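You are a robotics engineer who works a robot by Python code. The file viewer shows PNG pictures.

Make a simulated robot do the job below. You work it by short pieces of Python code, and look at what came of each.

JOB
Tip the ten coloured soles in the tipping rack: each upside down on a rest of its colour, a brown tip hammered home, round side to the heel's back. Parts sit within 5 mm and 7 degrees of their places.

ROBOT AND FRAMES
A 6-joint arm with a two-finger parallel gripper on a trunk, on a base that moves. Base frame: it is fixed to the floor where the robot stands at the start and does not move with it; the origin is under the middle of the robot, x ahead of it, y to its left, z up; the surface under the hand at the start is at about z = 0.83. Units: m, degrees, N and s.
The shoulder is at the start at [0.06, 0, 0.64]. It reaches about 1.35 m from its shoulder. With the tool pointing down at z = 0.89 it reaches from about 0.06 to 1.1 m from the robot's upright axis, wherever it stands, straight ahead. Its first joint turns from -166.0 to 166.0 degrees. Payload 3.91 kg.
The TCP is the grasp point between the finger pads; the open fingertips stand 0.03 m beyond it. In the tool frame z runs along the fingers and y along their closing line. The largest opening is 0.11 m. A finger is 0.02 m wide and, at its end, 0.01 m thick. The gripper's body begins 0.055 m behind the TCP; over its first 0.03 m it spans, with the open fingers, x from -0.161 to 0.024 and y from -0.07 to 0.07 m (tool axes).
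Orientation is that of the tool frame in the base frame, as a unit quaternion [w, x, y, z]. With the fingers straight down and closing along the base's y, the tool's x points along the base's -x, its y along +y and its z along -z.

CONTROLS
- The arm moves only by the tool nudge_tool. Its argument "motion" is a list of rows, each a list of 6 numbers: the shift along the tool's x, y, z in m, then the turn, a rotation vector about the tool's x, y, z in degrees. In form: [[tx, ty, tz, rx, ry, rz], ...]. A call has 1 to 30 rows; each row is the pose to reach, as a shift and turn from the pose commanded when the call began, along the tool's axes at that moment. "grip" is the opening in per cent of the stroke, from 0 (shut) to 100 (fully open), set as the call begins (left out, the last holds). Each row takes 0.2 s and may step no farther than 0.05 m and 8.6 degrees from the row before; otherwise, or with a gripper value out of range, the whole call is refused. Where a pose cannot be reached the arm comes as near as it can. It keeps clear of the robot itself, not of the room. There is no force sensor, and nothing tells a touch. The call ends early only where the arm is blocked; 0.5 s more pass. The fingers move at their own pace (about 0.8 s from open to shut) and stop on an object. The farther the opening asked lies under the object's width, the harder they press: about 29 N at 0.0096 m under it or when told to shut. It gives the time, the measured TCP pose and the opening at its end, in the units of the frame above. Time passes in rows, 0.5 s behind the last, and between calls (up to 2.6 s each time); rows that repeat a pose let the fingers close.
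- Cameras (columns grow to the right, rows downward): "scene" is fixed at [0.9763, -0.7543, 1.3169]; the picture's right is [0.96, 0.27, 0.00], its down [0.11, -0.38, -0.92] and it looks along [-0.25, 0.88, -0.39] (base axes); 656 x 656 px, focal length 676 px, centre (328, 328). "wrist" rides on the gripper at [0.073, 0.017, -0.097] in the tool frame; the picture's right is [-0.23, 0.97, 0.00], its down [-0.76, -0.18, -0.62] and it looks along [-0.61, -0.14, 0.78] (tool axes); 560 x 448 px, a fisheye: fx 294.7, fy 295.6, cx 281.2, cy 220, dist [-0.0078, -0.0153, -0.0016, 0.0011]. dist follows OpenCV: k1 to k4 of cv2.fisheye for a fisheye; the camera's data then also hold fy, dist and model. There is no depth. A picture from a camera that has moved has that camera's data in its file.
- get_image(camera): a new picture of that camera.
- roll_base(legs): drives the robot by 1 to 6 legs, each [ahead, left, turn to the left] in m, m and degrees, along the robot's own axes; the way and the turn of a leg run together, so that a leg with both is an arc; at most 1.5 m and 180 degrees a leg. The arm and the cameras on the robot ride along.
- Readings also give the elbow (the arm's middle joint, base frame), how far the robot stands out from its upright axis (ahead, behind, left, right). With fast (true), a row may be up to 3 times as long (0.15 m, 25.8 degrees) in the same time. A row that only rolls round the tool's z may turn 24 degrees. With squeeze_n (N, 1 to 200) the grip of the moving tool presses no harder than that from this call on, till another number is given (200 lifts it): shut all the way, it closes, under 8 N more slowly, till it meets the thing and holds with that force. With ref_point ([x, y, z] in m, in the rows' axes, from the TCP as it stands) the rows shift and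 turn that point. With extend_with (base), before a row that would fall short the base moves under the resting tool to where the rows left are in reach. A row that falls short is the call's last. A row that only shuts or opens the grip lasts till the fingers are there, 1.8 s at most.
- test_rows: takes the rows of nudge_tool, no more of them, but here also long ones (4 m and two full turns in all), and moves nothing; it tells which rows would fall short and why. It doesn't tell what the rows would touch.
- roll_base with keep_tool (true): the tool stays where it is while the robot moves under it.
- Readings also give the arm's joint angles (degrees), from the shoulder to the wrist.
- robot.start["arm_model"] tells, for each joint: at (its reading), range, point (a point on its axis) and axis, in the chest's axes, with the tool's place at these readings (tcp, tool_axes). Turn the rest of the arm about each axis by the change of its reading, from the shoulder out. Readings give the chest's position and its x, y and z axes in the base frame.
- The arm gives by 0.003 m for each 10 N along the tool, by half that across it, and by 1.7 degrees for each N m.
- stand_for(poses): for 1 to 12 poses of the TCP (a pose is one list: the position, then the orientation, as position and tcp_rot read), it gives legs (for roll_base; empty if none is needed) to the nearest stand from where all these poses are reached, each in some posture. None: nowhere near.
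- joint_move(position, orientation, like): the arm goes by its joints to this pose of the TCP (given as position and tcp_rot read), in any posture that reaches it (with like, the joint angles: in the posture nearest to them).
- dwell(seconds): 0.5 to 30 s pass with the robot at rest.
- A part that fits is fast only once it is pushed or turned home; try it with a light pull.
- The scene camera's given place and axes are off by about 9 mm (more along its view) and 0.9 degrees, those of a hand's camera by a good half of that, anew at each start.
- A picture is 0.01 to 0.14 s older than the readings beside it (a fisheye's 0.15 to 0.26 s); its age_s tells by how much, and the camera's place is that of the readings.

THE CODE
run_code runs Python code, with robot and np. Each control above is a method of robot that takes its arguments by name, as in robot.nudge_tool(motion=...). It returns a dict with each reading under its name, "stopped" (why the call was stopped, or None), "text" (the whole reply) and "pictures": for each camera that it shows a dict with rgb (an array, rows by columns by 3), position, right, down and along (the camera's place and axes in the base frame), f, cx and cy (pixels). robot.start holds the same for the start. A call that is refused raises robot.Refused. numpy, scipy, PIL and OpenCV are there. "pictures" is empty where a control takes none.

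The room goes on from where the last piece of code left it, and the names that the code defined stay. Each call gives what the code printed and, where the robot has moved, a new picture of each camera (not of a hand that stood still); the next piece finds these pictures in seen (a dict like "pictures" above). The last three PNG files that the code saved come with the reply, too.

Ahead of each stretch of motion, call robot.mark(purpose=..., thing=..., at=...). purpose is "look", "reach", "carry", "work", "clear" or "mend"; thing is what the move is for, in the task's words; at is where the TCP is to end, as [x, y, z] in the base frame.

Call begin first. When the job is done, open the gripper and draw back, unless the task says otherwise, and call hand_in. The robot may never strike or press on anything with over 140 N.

Request:
begin()

```text
The code runs in /workdir/runs/start0.
time_s: 0.0
position: [0.4332, 0.408, 1.112]
tcp_rot: [-0.001, 0.001, 1.0, 0.0]
grip_width: 0.1102
joint angles: [-47.6, -3.8, 0.0, 89.9, 0.0, 93.9, 47.6]
elbow: [0.0627, 0.0056, 1.2355]
robot x, y, heading: [0.0013, -0.0011, 0.1]
stands out: [0.596, 0.305, 0.477, 0.305]
chest position: [0.0626, -0.0003, 0.6394]
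chest axes: [[1.0, 0.0, -0.0021], [0.0, 1.0, -0.0013], [0.0021, 0.0013, 1.0]]
at 0 s; pictures: scene, wrist
```

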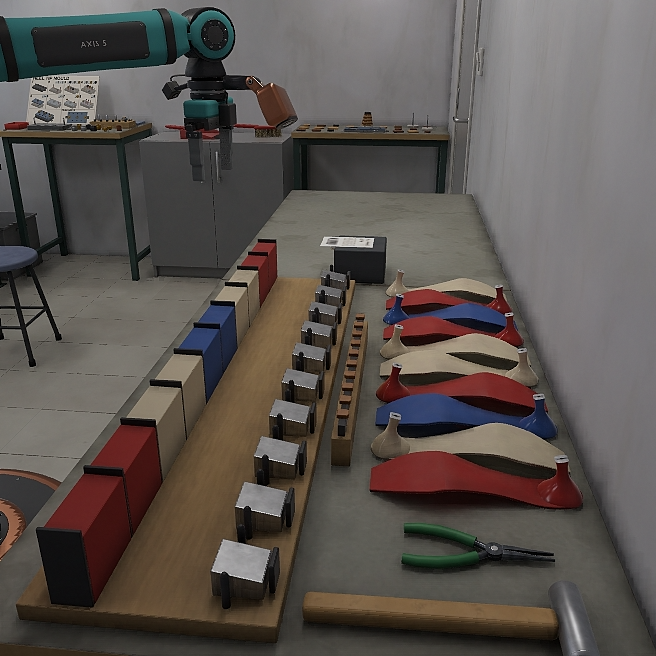

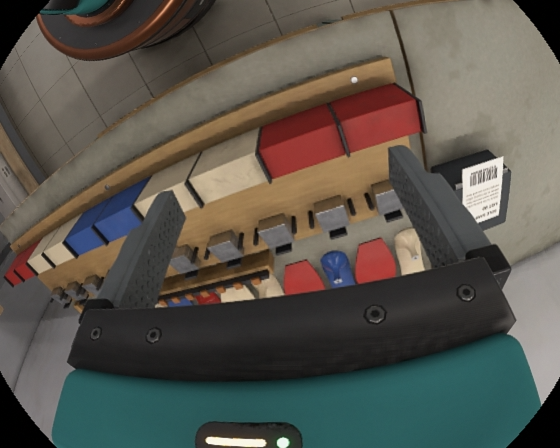

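```python
from PIL import Image
import cv2
print(robot.start.keys())
for k,v in robot.start.items():
    if k not in('pictures',): print(k, v)
P=robot.start['pictures']
for c in P:
    print(c,{k:v for k,v in P[c].items() if k!='rgb'})
def crop(img,box,s,name):
    im=Image.fromarray(img).crop(box); im=im.resize((int(im.width*s),int(im.height*s)),Image.LANCZOS); im.save(name)
S0=P['scene']['rgb']
crop(S0,(300,220,600,520),4,'a.png')
crop(S0,(0,400,328,656),4,'b.png')
crop(S0,(180,220,400,440),5,'c.png')
```

```text
dict_keys(['stopped', 'text', 'time_s', 'position', 'tcp_rot', 'grip_width', 'joint angles', 'elbow', 'robot x, y, heading', 'stands out', 'chest position', 'chest axes', 'pictures', 'arm_model'])
stopped None
text time_s: 0.0
position: [0.4332, 0.408, 1.112]
tcp_rot: [-0.001, 0.001, 1.0, 0.0]
grip_width: 0.1102
joint angles: [-47.6, -3.8, 0.0, 89.9, 0.0, 93.9, 47.6]
elbow: [0.0627, 0.0056, 1.2355]
robot x, y, heading: [0.0013, -0.0011, 0.1]
stands out: [0.596, 0.305, 0.477, 0.305]
chest position: [0.0626, -0.0003, 0.6394]
chest axes: [[1.0, 0.0, -0.0021], [0.0, 1.0, -0.0013], [0.0021, 0.0013, 1.0]]
time_s 0.0
position [0.4332, 0.408, 1.112]
tcp_rot [-0.001, 0.001, 1.0, 0.0]
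grip_width 0.1102
joint angles [-47.6, -3.8, 0.0, 89.9, 0.0, 93.9, 47.6]
elbow [0.0627, 0.0056, 1.2355]
robot x, y, heading [0.0013, -0.0011, 0.1]
stands out [0.596, 0.305, 0.477, 0.305]
chest position [0.0626, -0.0003, 0.6394]
chest axes [[1.0, 0.0, -0.0021], [0.0, 1.0, -0.0013], [0.0021, 0.0013, 1.0]]
arm_model {'at': [-47.62, -3.84, 0.0, 89.91, -0.02, 93.87, 47.62], 'range': [[-164.0, 164.0], [-84.0, 118.0], [0.0, 0.0], [2.0, 147.0], [-164.0, 164.0], [-115.0, 115.0], [-172.0, 172.0]], 'point': [[-0.001, -0.0006, -0.1493], [-0.0014, -0.0008, 0.0006], [-0.0098, -0.0098, 0.1781], [0.0017, 0.0032, 0.5952], [0.1172, 0.1298, 0.6538], [0.3674, 0.404, 0.6802], [0.3676, 0.4041, 0.6102]], 'axis': [[0.0021, 0.0013, -1.0], [-0.7387, 0.6741, -0.0007], [0.0, 0.0, 0.0], [-0.7387, 0.6741, -0.0007], [0.6723, 0.7368, 0.071], [-0.7386, 0.6741, -0.0011], [0.0032, 0.0019, -1.0]], 'slides': [False, False, False, False, False, False, False], 'tcp': [0.368, 0.4043, 0.4752], 'tool_axes': [[-1.0, 0.0001, -0.0032], [0.0001, 1.0, 0.0019], [0.0032, 0.0019, -1.0]]}
scene {'position': array([ 0.9763, -0.7543,  1.3169]), 'right': array([0.9626, 0.2709, 0.    ]), 'down': array([ 0.1068, -0.3795, -0.919 ]), 'along': array([-0.249 ,  0.8847, -0.3942]), 'f': 675.7, 'cx': 328.0, 'cy': 328.0, 'age_s': 0.12}
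wrist {'position': array([0.36  , 0.4254, 1.2094]), 'right': array([ 2.288e-01,  9.735e-01, -8.000e-04]), 'down': array([ 0.7624, -0.1788,  0.6218]), 'along': array([ 0.6052, -0.1428, -0.7831]), 'f': 294.7, 'cx': 281.2, 'cy': 220.0, 'fy': 295.6, 'dist': array([-0.0078, -0.0153, -0.0016,  0.0011]), 'model': 'fisheye', 'age_s': 0.207}
at 0 s; pictures: a.png, b.png, c.png
```

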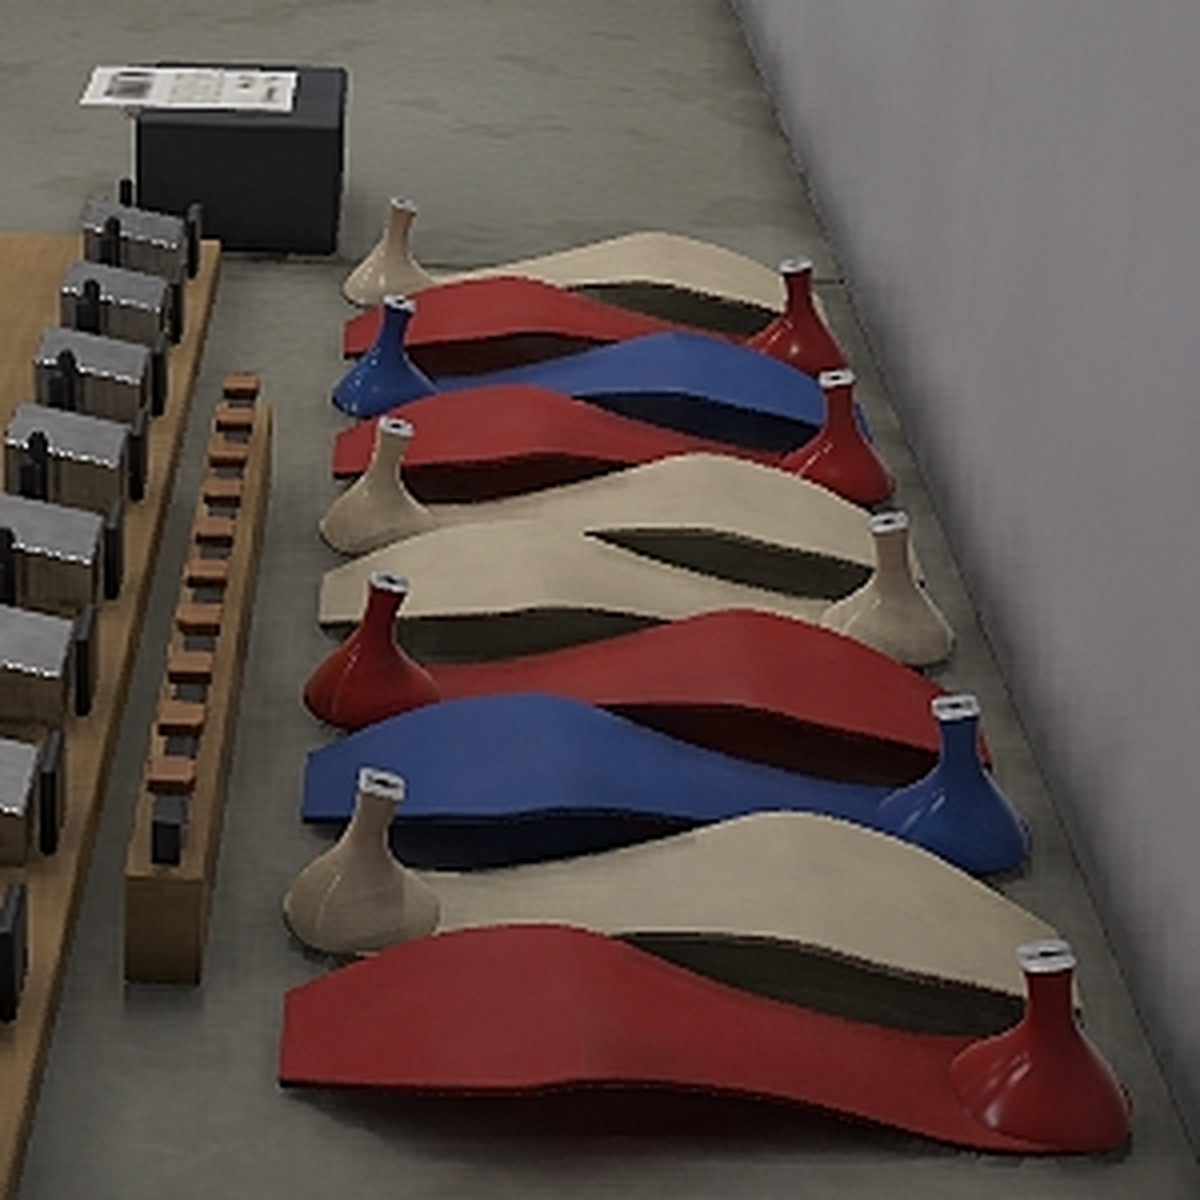

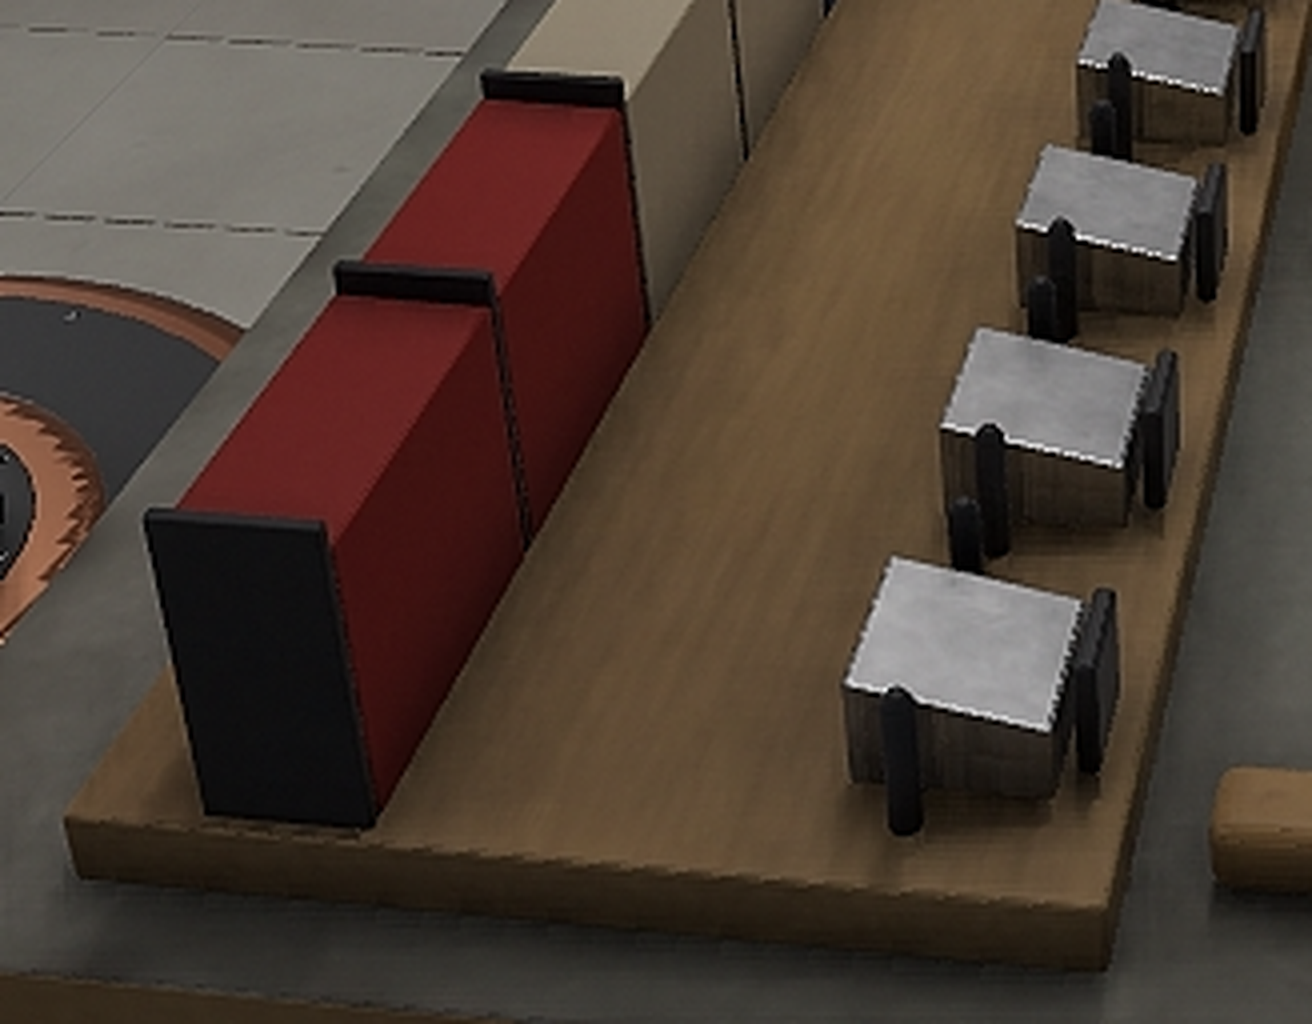

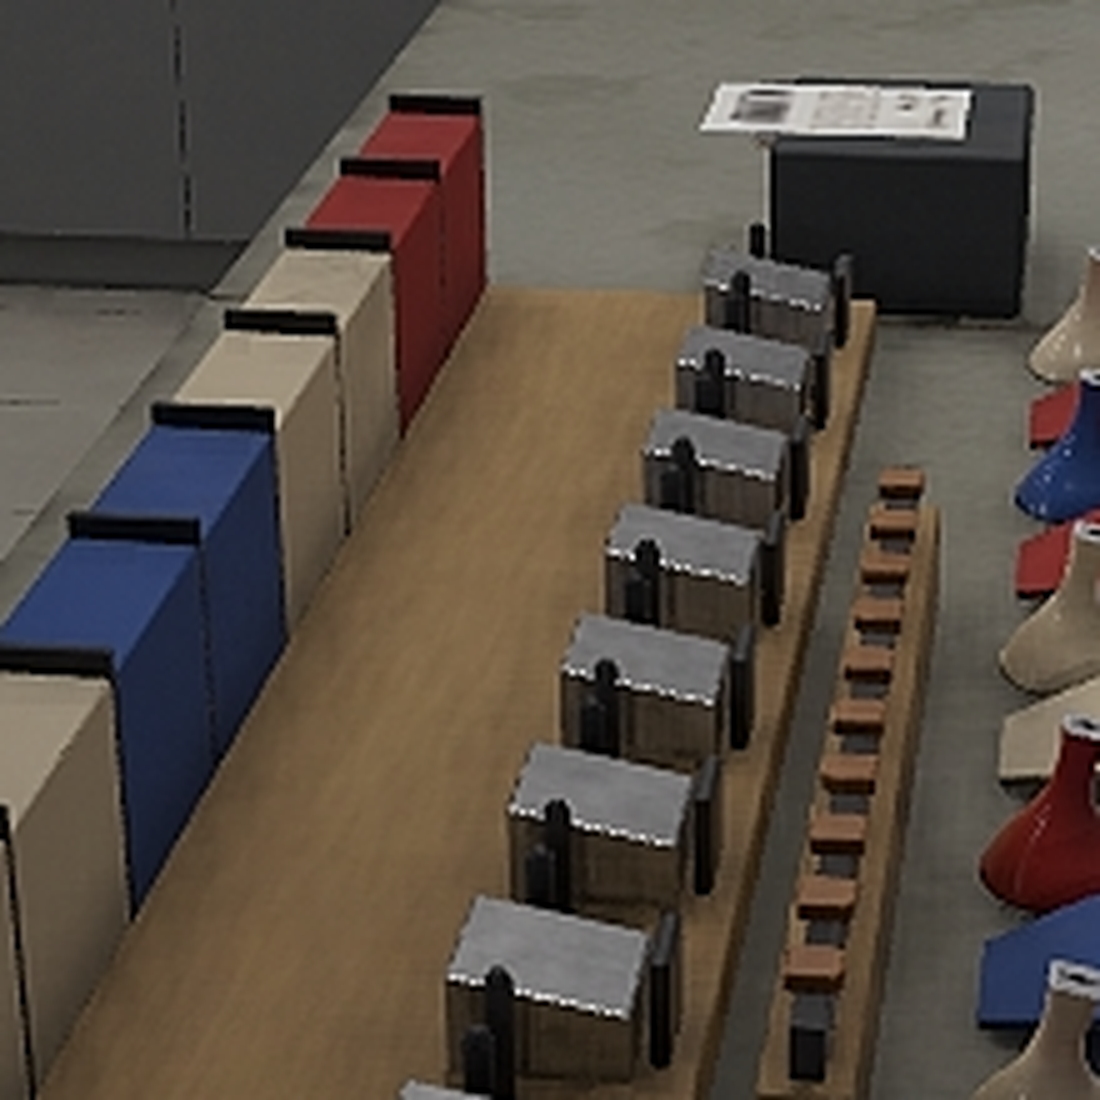

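```python
def ray(cam,u,v):
    x=(u-cam['cx'])/cam['f']; y=(v-cam['cy'])/cam.get('fy',cam['f'])
    if cam.get('model')=='fisheye':
        td=np.hypot(x,y); th=td; k=cam['dist']
        for _ in range(20):
            f=th*(1+k[0]*th**2+k[1]*th**4+k[2]*th**6+k[3]*th**8)-td
            df=1+3*k[0]*th**2+5*k[1]*th**4+7*k[2]*th**6+9*k[3]*th**8
            th-=f/df
        s=np.sin(th)/max(td,1e-9)
        d=np.array([x*s,y*s,np.cos(th)])
    else:
        d=np.array([x,y,1.]); d/=np.linalg.norm(d)
    return d[0]*np.array(cam['right'])+d[1]*np.array(cam['down'])+d[2]*np.array(cam['along'])
def onz(cam,u,v,z):
    d=ray(cam,u,v); p=np.array(cam['position']); return p+d*(z-p[2])/d[2]
def proj(cam,P):
    P=np.atleast_2d(P)-np.array(cam['position'])
    x=P@np.array(cam['right']); y=P@np.array(cam['down']); z=P@np.array(cam['along'])
    if cam.get('model')=='fisheye':
        r=np.hypot(x,y); th=np.arctan2(r,z); k=cam['dist']
        td=th*(1+k[0]*th**2+k[1]*th**4+k[2]*th**6+k[3]*th**8)
        s=td/np.maximum(r,1e-12)
        return np.stack([cam['cx']+cam['f']*x*s,cam['cy']+cam['fy']*y*s],-1)
    return np.stack([cam['cx']+cam['f']*x/z,cam['cy']+cam['f']*y/z],-1)
np.set_printoptions(precision=4,suppress=True,linewidth=150)
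SC=P['scene']; W0=P['wrist']
for n,(u,v,z) in dict(rackFL=(19,620,.83),rackFR=(277,642,.83),rackBRtop=(355,280,.85),stripFL=(331,465,.83),stripFR=(350,466,.83),
   toe1=(370,490,.835),heel1R=(582,500,.835),heel1F=(560,508,.83),heel2L=(371,448,.835),hamH=(304,618,.83),hamHead=(565,600,.86),plier=(403,528,.84),plierT=(555,556,.835),
   box=(384,283,.83),heel10=(386,294,.835),anv1a=(213,596,.85),anv1b=(263,599,.85),toeblk=(51,603,.85),toeblk2=(94,607,.85),walltable=(650,640,.83),walltable2=(472,194,.83),tableL=(292,190,.83),tableL2=(0,580,.83)).items():
    print(n,onz(SC,u,v,z))
crop(W0['rgb'],(0,0,560,448),2.5,'a.png')
crop(S0,(290,500,656,656),4,'b.png')
crop(S0,(320,300,380,470),8,'c.png')
```

```text
rackFL [ 0.5806 -0.3871  0.83  ]
rackFR [ 0.815  -0.3465  0.83  ]
rackBRtop [0.6667 0.5552 0.85  ]
stripFL [ 0.7892 -0.0758  0.83  ]
stripFR [ 0.8124 -0.0715  0.83  ]
toe1 [ 0.848  -0.1187  0.835 ]
heel1R [ 1.0837 -0.0715  0.835 ]
heel1F [ 1.0601 -0.0864  0.83  ]
heel2L [ 0.8304 -0.0328  0.835 ]
hamH [ 0.8298 -0.3146  0.83  ]
hamHead [ 1.055  -0.2598  0.86  ]
plier [ 0.8972 -0.1799  0.84  ]
plierT [ 1.0519 -0.1743  0.835 ]
box [0.7185 0.6091 0.83  ]
heel10 [0.7384 0.5296 0.835 ]
anv1a [ 0.7483 -0.3309  0.85  ]
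anv1b [ 0.7934 -0.3219  0.85  ]
toeblk [ 0.6115 -0.378   0.85  ]
toeblk2 [ 0.6515 -0.3716  0.85  ]
walltable [ 1.1304 -0.2555  0.83  ]
walltable2 [0.8269 1.5836 0.83  ]
tableL [0.2169 1.4803 0.83  ]
tableL2 [ 0.5294 -0.3502  0.83  ]
at 0 s; pictures: a.png, b.png, c.png
```

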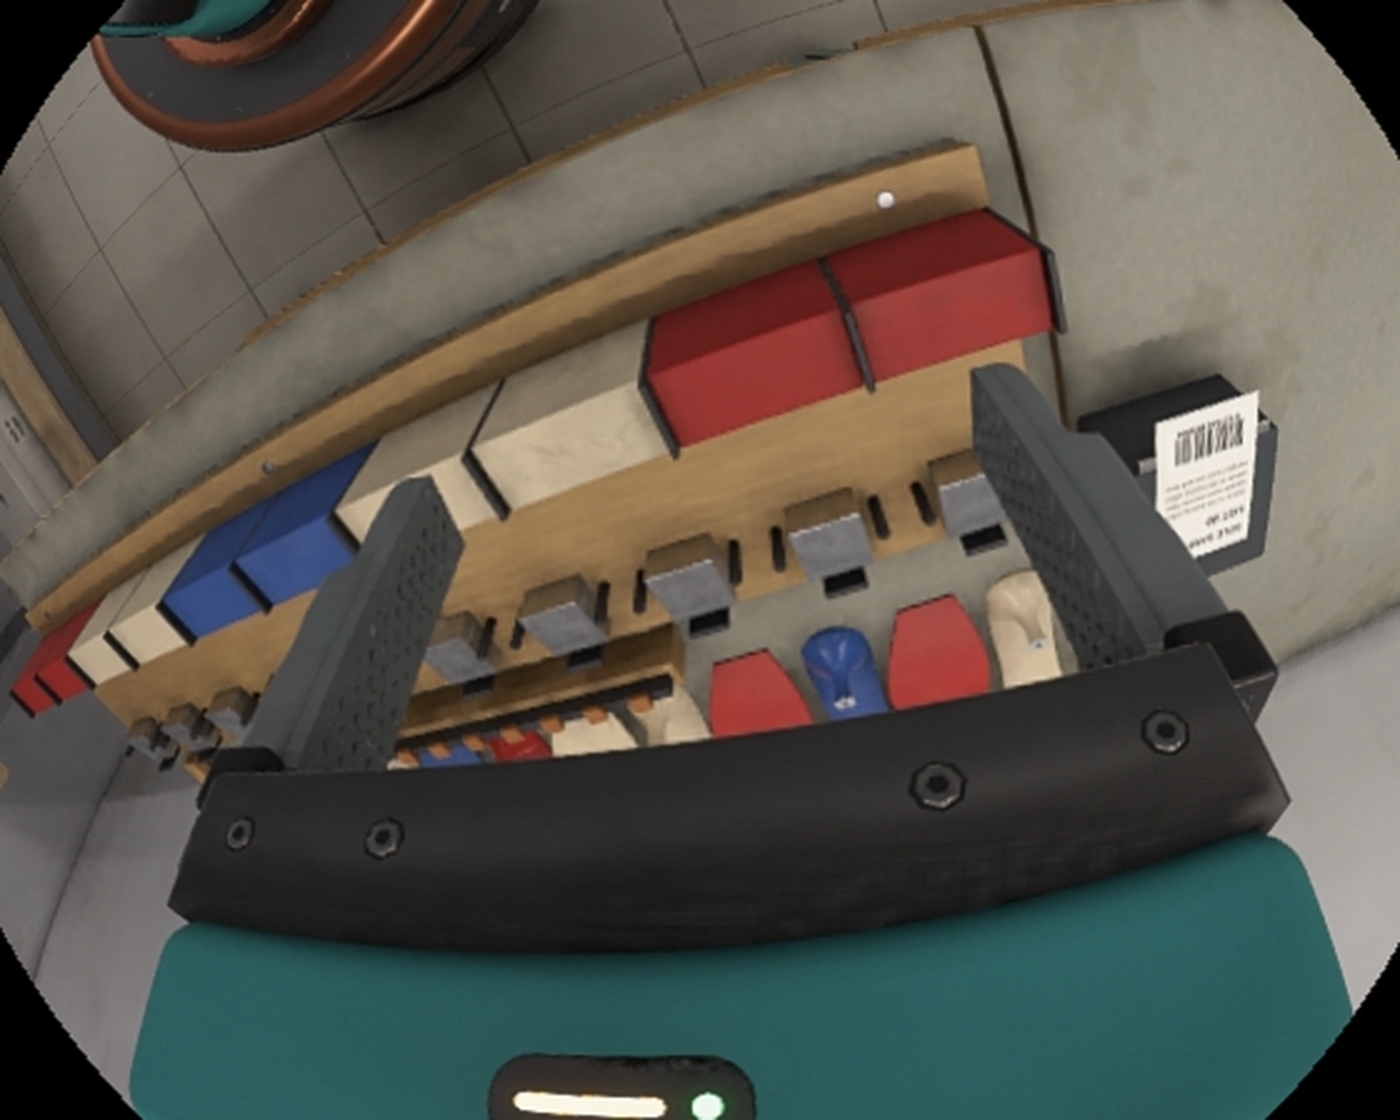

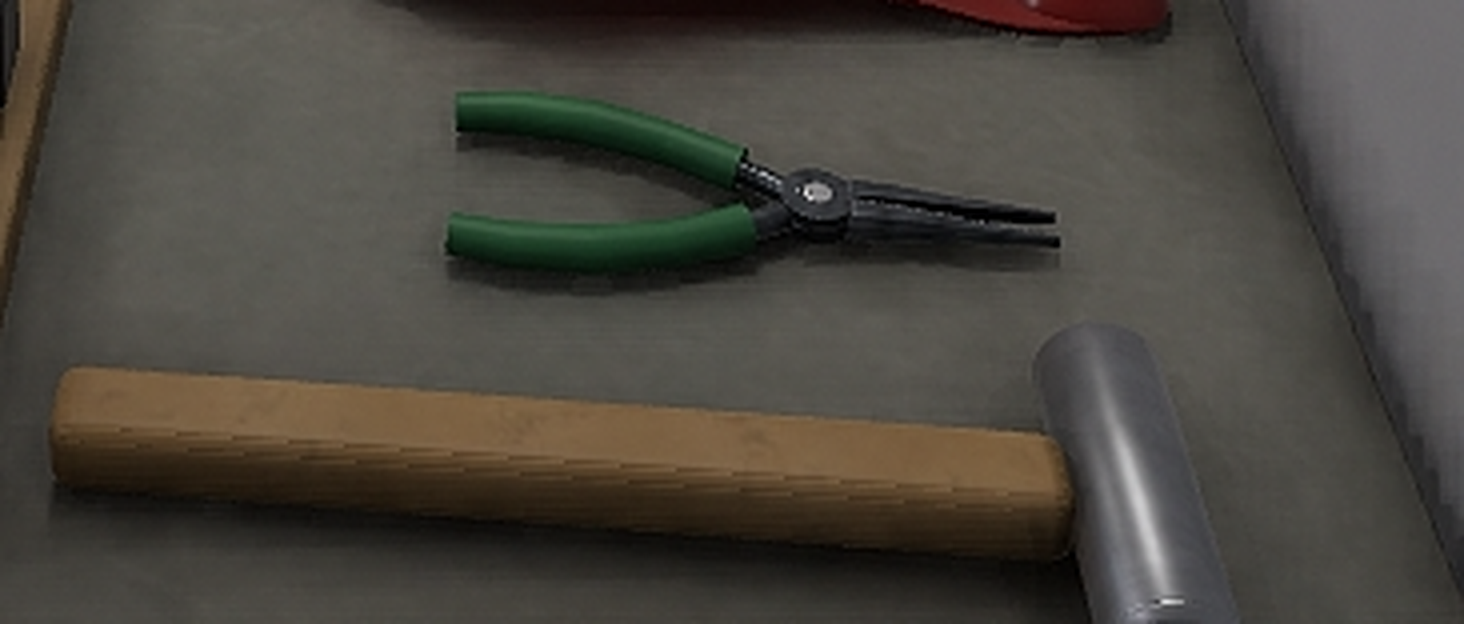

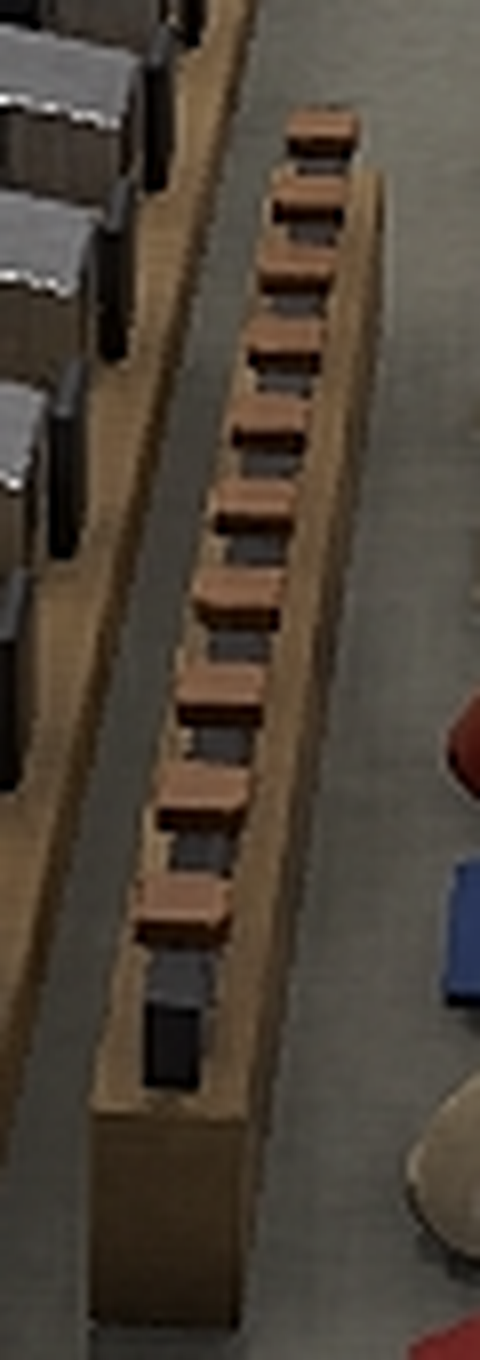

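```python
from scipy.spatial.transform import Rotation as Rot, Slerp
import pickle
TH=np.radians(9.35)
def Rz(a): return Rot.from_euler('z',a,degrees=True).as_matrix()
def Ry(a): return Rot.from_euler('y',a,degrees=True).as_matrix()
def Rx(a): return Rot.from_euler('x',a,degrees=True).as_matrix()
RT=Rz(9.35)
def T2B(p): return np.asarray(p,float)@RT.T
def B2T(p): return np.asarray(p,float)@RT
RD=np.diag([-1.,1,-1])
def q2R(q): return Rot.from_quat([q[1],q[2],q[3],q[0]]).as_matrix()
def R2q(R):
    q=Rot.from_matrix(R).as_quat(); return [float(q[3]),float(q[0]),float(q[1]),float(q[2])]
# nominal hand camera in tool frame
R0=np.array(robot.start['chest axes']).T@np.array(robot.start['arm_model']['tool_axes']).T
print(R0, q2R(robot.start['tcp_rot']))
Rc0=np.stack([W0['right'],W0['down'],W0['along']],1)
print(q2R(robot.start['tcp_rot']).T@Rc0, q2R(robot.start['tcp_rot']).T@(W0['position']-np.array(robot.start['position'])))
crop(S0,(140,0,320,200),6,'a.png')
crop(S0,(420,0,656,300),4,'b.png')
print(robot.nudge_tool.__doc__)
import time
```

```text
[[-1.      0.0001  0.0011]
 [ 0.0001  1.      0.0006]
 [-0.0011  0.0006 -1.    ]] [[-1.     0.002 -0.002]
 [ 0.002  1.     0.   ]
 [ 0.002 -0.    -1.   ]]
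[[-0.2269 -0.7615 -0.607 ]
 [ 0.974  -0.1773 -0.1416]
 [ 0.0003 -0.6233  0.7819]] [ 0.0734  0.0173 -0.0973]
None
at 0 s; pictures: a.png, b.png
```

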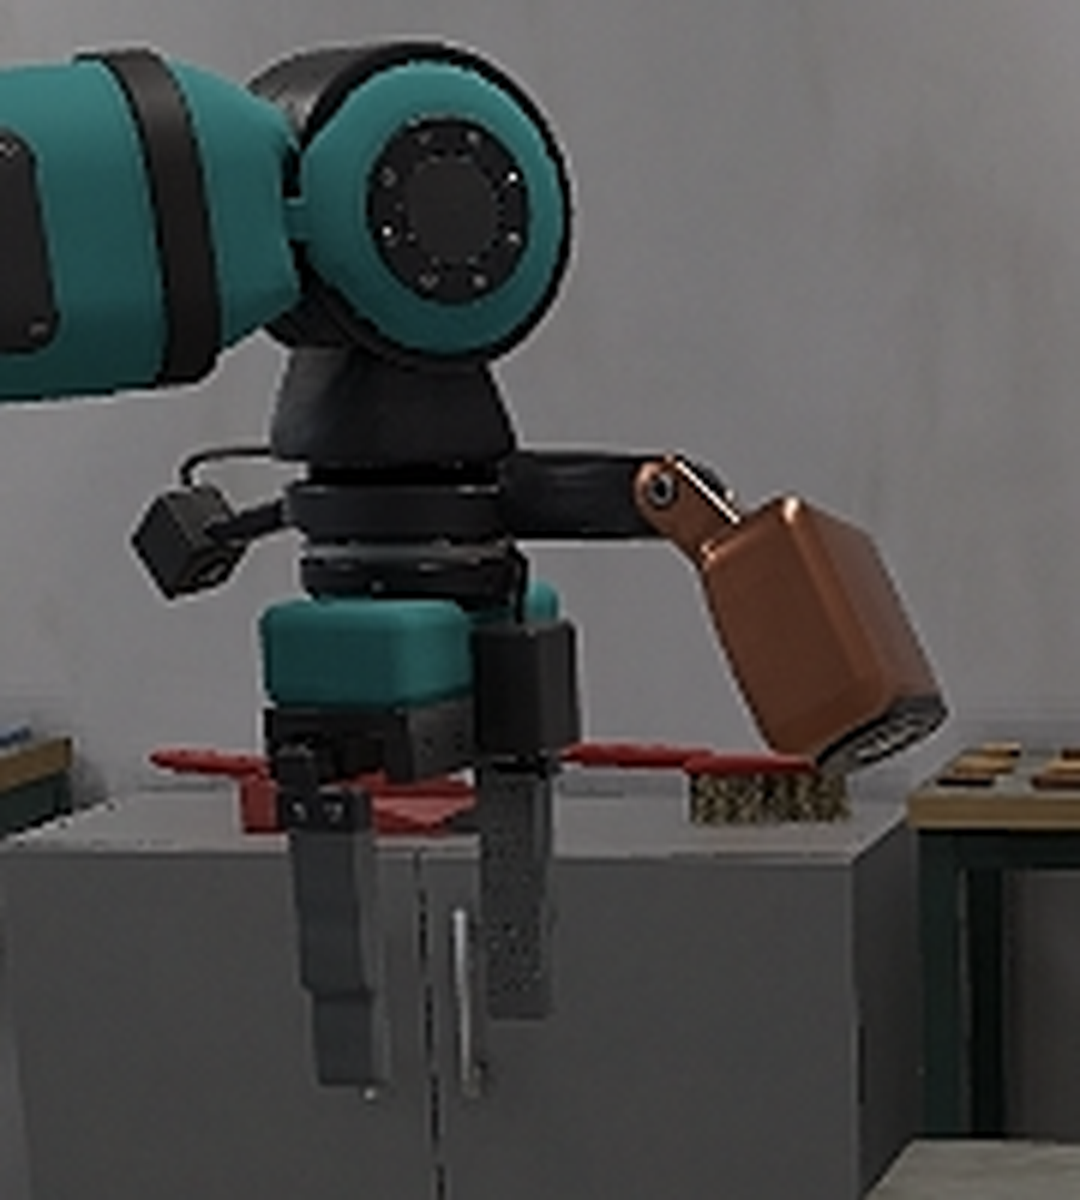

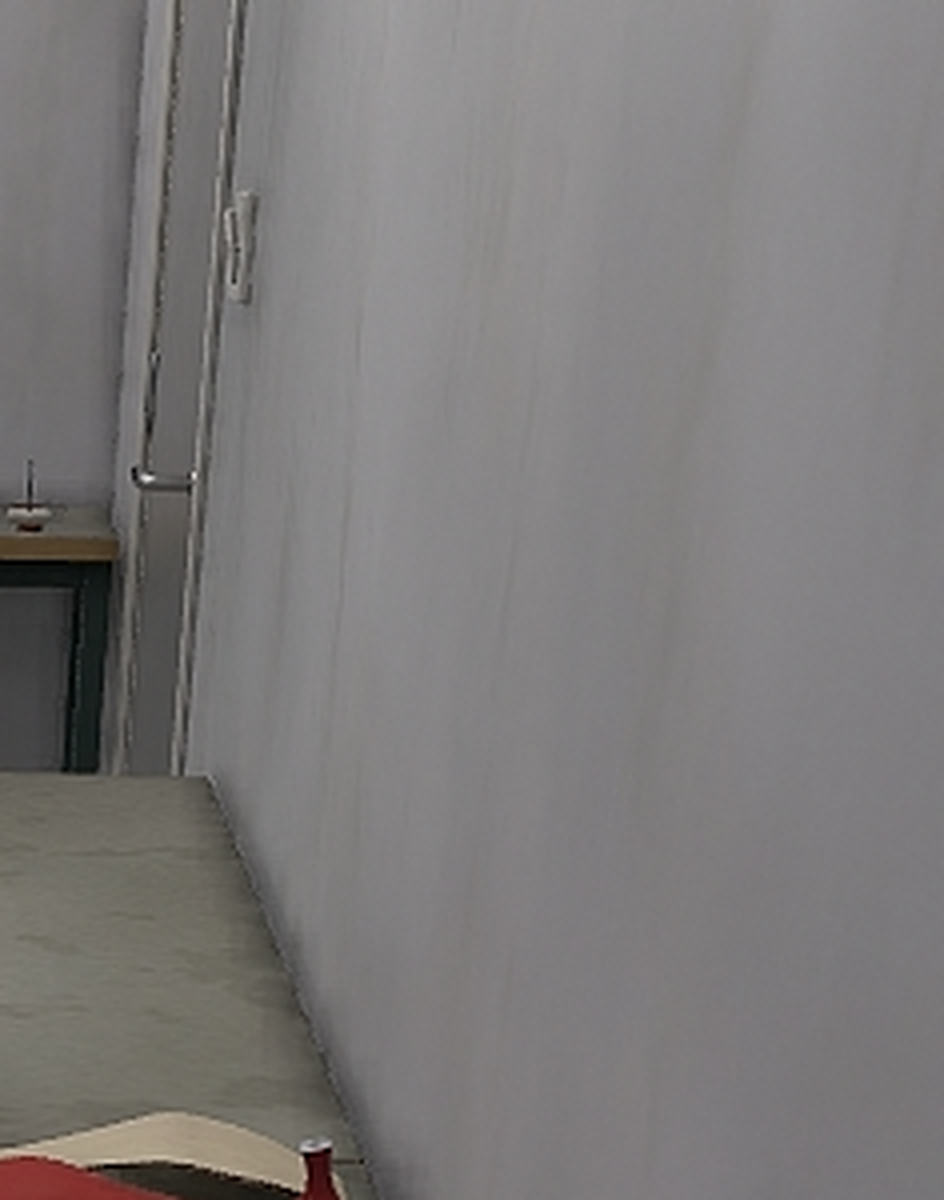

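```python
# all planning in the bench frame T (u away from robot, v along rack)
def tool(yaw=0,lean=0,roll=0):
    # lean>0: finger tips swing toward tool's -x side (away from the hand camera)
    return Rz(yaw)@Ry(-lean)@Rx(roll)@RD
CMD={'p':B2T(robot.start['position']),'R':RT.T@RD}
CAM_R=RD.T@Rc0 ; CAM_p=np.array([0.0732,0.0174,-0.0974])
LOG=[]; PICS=[]
def meas(r): return B2T(r['position']), RT.T@q2R(r['tcp_rot'])
def rows_for(poses):
    rows=[]
    for p,R in poses:
        rows.append([float(x) for x in np.r_[CMD['R'].T@(p-CMD['p']), Rot.from_matrix(CMD['R'].T@R).as_rotvec(degrees=True)]])
    return rows
def seg(p0,R0,p1,R1,step=0.045,ang=8.0,n=None,ease=False):
    d=np.linalg.norm(p1-p0); rv=Rot.from_matrix(R0.T@R1).as_rotvec(); a=np.degrees(np.linalg.norm(rv))
    if n is None: n=int(max(1,np.ceil(max(d/step,a/ang)*(1.3 if ease else 1)-1e-9)))
    out=[]
    for i in range(1,n+1):
        t=i/n
        if ease: t=0.5*t+0.5*(3*t*t-2*t**3)
        out.append((p0+(p1-p0)*t, R0@Rot.from_rotvec(rv*t).as_matrix()))
    return out
def path(wps,step=0.045,ang=8.0):
    p,R=CMD['p'],CMD['R']; out=[]
    for w in wps:
        p1=np.array(w[0],float); R1=w[1] if w[1] is not None else R
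        kw=dict(step=step,ang=ang); kw.update(w[2] if len(w)>2 else {})
        out+=seg(p,R,p1,R1,**kw); p,R=p1,R1
    return out
def camT(c):
    c=dict(c)
    for k in('position','right','down','along'): c[k]=B2T(c[k])
    return c
def run(poses,quiet=False,**kw):
    global LAST
    r=robot.nudge_tool(motion=rows_for(poses),**kw)
    CMD['p'],CMD['R']=poses[-1][0].copy(),poses[-1][1].copy()
    p,R=meas(r); LAST=r
    LOG.append(dict(t=r['time_s'],cp=CMD['p'].copy(),cR=CMD['R'].copy(),p=p,R=R,g=r['grip_width'],j=r['joint angles']))
    if not quiet or r['stopped']:
        print('t',r['time_s'],'n',len(poses),'p',p,'err mm',np.round((p-CMD['p'])*1e3,1),'rot',np.round(Rot.from_matrix(R@CMD['R'].T).as_rotvec(degrees=True),2),'g',r['grip_width'],'j',r['joint angles'],'STOP',r['stopped'])
    if r['stopped']: print(r['text'])
    return r
def snap(tag=''):
    w=robot.get_image(camera='wrist'); s=robot.get_image(camera='scene')
    d=dict(tag=tag,w=camT(w['pictures']['wrist']),s=camT(s['pictures']['scene']),cp=CMD['p'].copy(),cR=CMD['R'].copy(),log=LOG[-1] if LOG else None,wtext=w['text'])
    PICS.append(d); return d
def mark(purpose,thing,pT): robot.mark(purpose=purpose,thing=thing,at=[float(x) for x in T2B(pT)])
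def test(poses):
    r=robot.test_rows(motion=rows_for(poses)); print(r['text']); return r
snap('start'); print(PICS[-1]['wtext'])
tgt=np.array([0.80,0.22,1.04])
mark('reach','red sole',tgt)
r=run(path([(tgt,tool(0,0))]),grip=65)
print(r['text']); print(r['pictures'].keys())
d=snap('v1'); crop(d['w']['rgb'],(0,0,560,330),3,'a.png')
```

```text
taken
t 3.0 n 8 p [0.7981 0.2165 1.0408] err mm [-1.9 -3.5  0.8] rot [-0.12 -0.1   0.05] g 0.0719 j [-26.5, 17.4, 0.0, 71.4, -0.1, 90.9, 17.1] STOP None
time_s: 3.0
position: [0.7523, 0.3433, 1.0408]
tcp_rot: [0.001, -0.082, 0.997, -0.001]
grip_width: 0.0719
joint angles: [-26.5, 17.4, 0.0, 71.4, -0.1, 90.9, 17.1]
elbow: [0.2588, 0.1023, 1.1907]
joints allow a turn about the tool's z of: [150.0, -190.0]
robot x, y, heading: [0.0013, -0.0011, 0.1]
stands out: [0.919, 0.305, 0.404, 0.305]
chest position: [0.0629, 0.0012, 0.6398]
chest axes: [[1.0, -0.0001, -0.0041], [0.0001, 1.0, -0.0016], [0.0041, 0.0016, 1.0]]
dict_keys([])
at 3 s; pictures: scene, wrist, a.png
```

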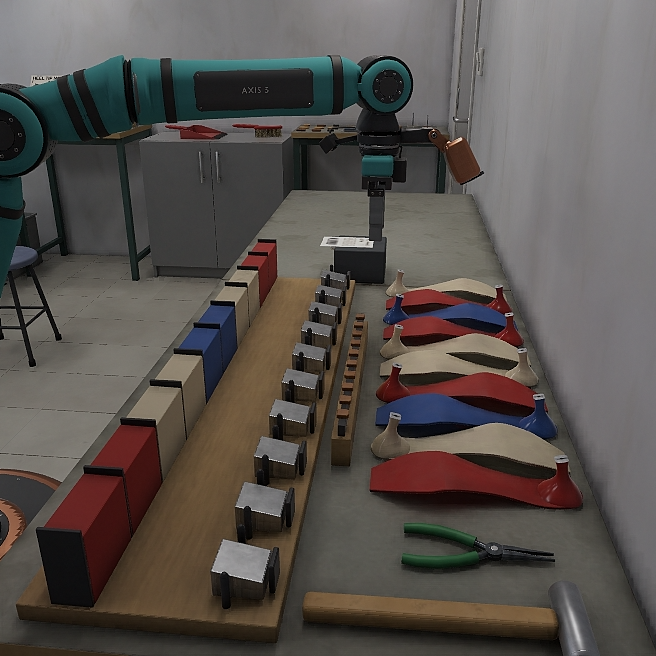

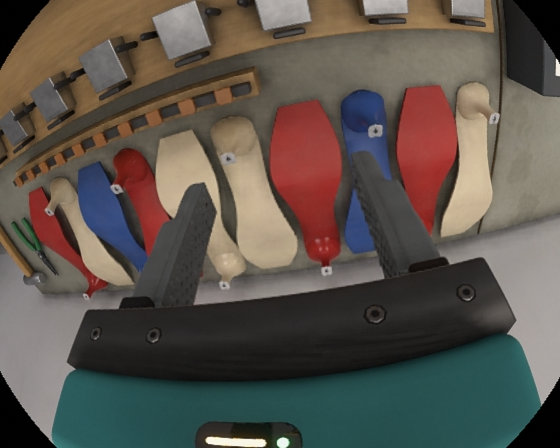

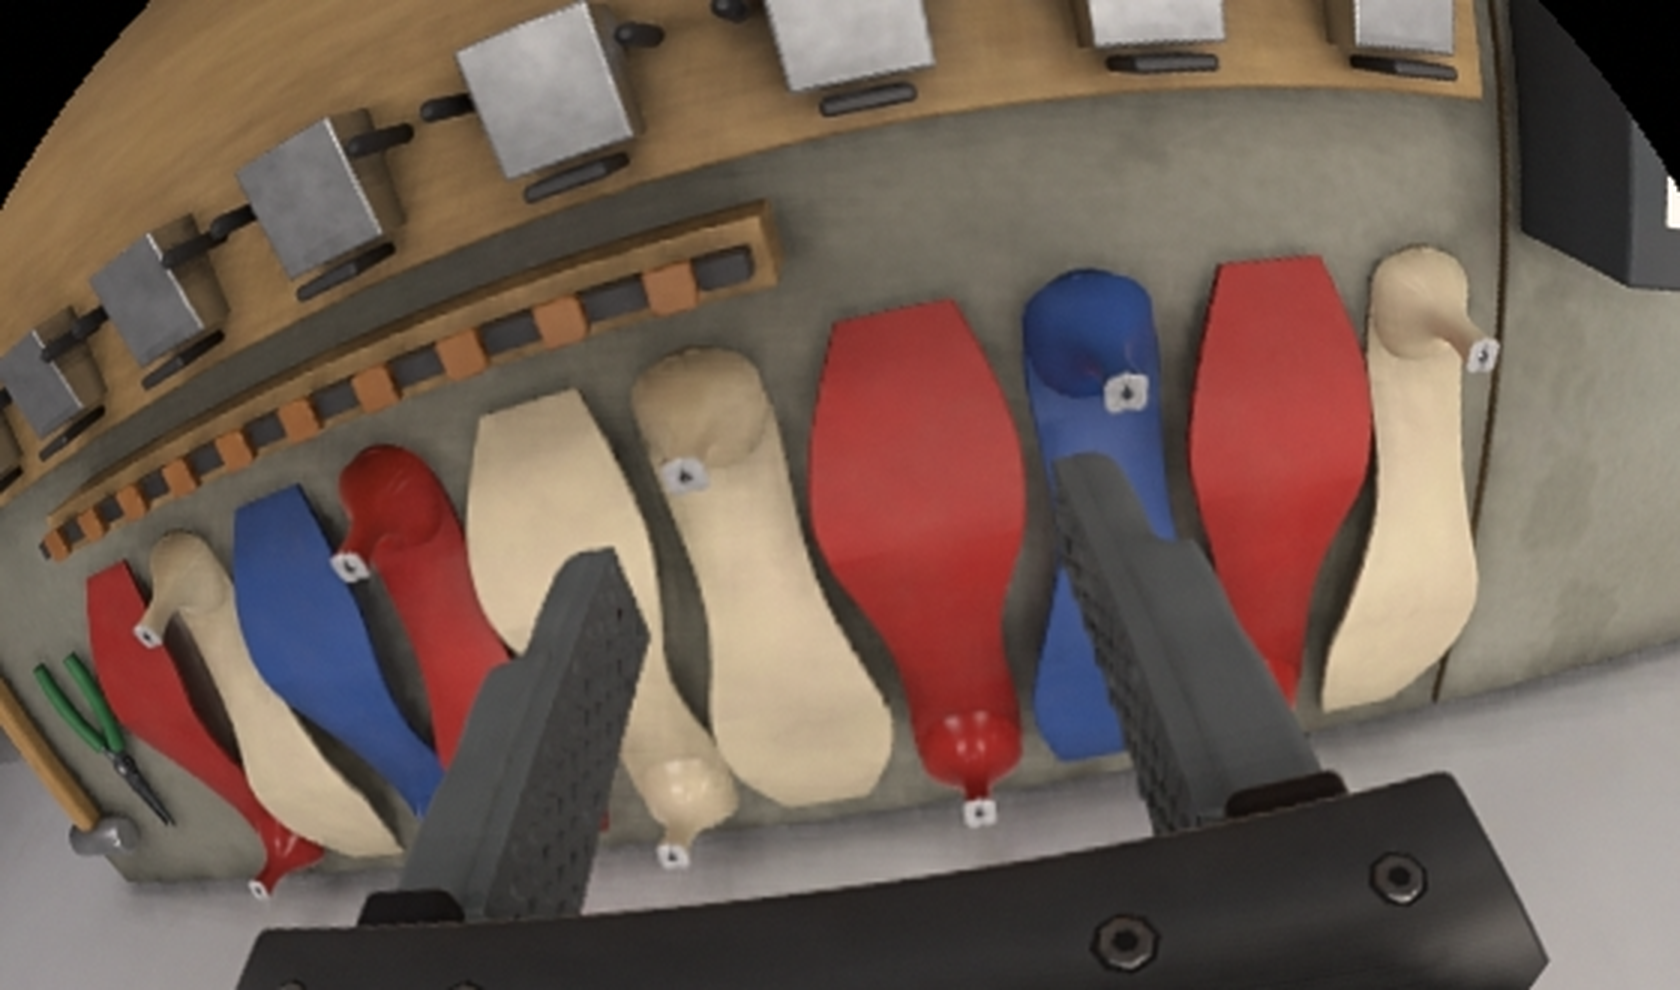

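```python
def ortho(cam,u0,u1,v0,v1,z,res=0.0005,grid=0.02,img=None):
    # picture: u downward, v to the right (like the hand camera at yaw 0)
    us=np.arange(u0,u1,res); vs=np.arange(v0,v1,res)
    U,V=np.meshgrid(us,vs,indexing='ij')
    Z=z(U,V) if callable(z) else np.full_like(U,z)
    px=proj(cam,np.stack([U.ravel(),V.ravel(),Z.ravel()],1)).reshape(U.shape+(2,)).astype(np.float32)
    im=cv2.remap(cam['rgb'] if img is None else img,px[...,0],px[...,1],cv2.INTER_CUBIC)
    if grid:
        im=im.copy(); ov=im.copy()
        for u in np.arange(np.ceil(u0/grid)*grid,u1,grid):
            y=int(round((u-u0)/res)); cv2.line(ov,(0,y),(im.shape[1],y),(0,255,0),1); cv2.putText(im,'%.3f'%u,(2,y-2),0,0.4,(255,255,0),1)
        for v in np.arange(np.ceil(v0/grid)*grid,v1,grid):
            x=int(round((v-v0)/res)); cv2.line(ov,(x,0),(x,im.shape[0]),(0,255,0),1); cv2.putText(im,'%.3f'%v,(x+2,12),0,0.4,(255,255,0),1)
        im=cv2.addWeighted(im,0.75,ov,0.25,0)
    return im
def save(im,name): Image.fromarray(im).save(name)
tgt=np.array([0.80,0.0,1.02])
mark('reach','red sole',tgt)
r=run(path([(tgt,tool(0,0))]),grip=50)
d=snap('v2'); crop(d['w']['rgb'],(0,0,560,330),3,'a.png')
save(ortho(d['w'],0.68,1.1,-0.3,0.3,0.85,0.0004,0.05),'b.png')
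```

```text
t 4.5 n 5 p [ 0.8001 -0.0031  1.0206] err mm [ 0.1 -3.1  0.6] rot [ 0.11 -0.01  0.05] g 0.0549 j [-9.9, 14.0, 0.0, 78.3, 0.0, 87.5, 0.5] STOP None
at 4 s; pictures: scene, wrist, a.png, b.png
```

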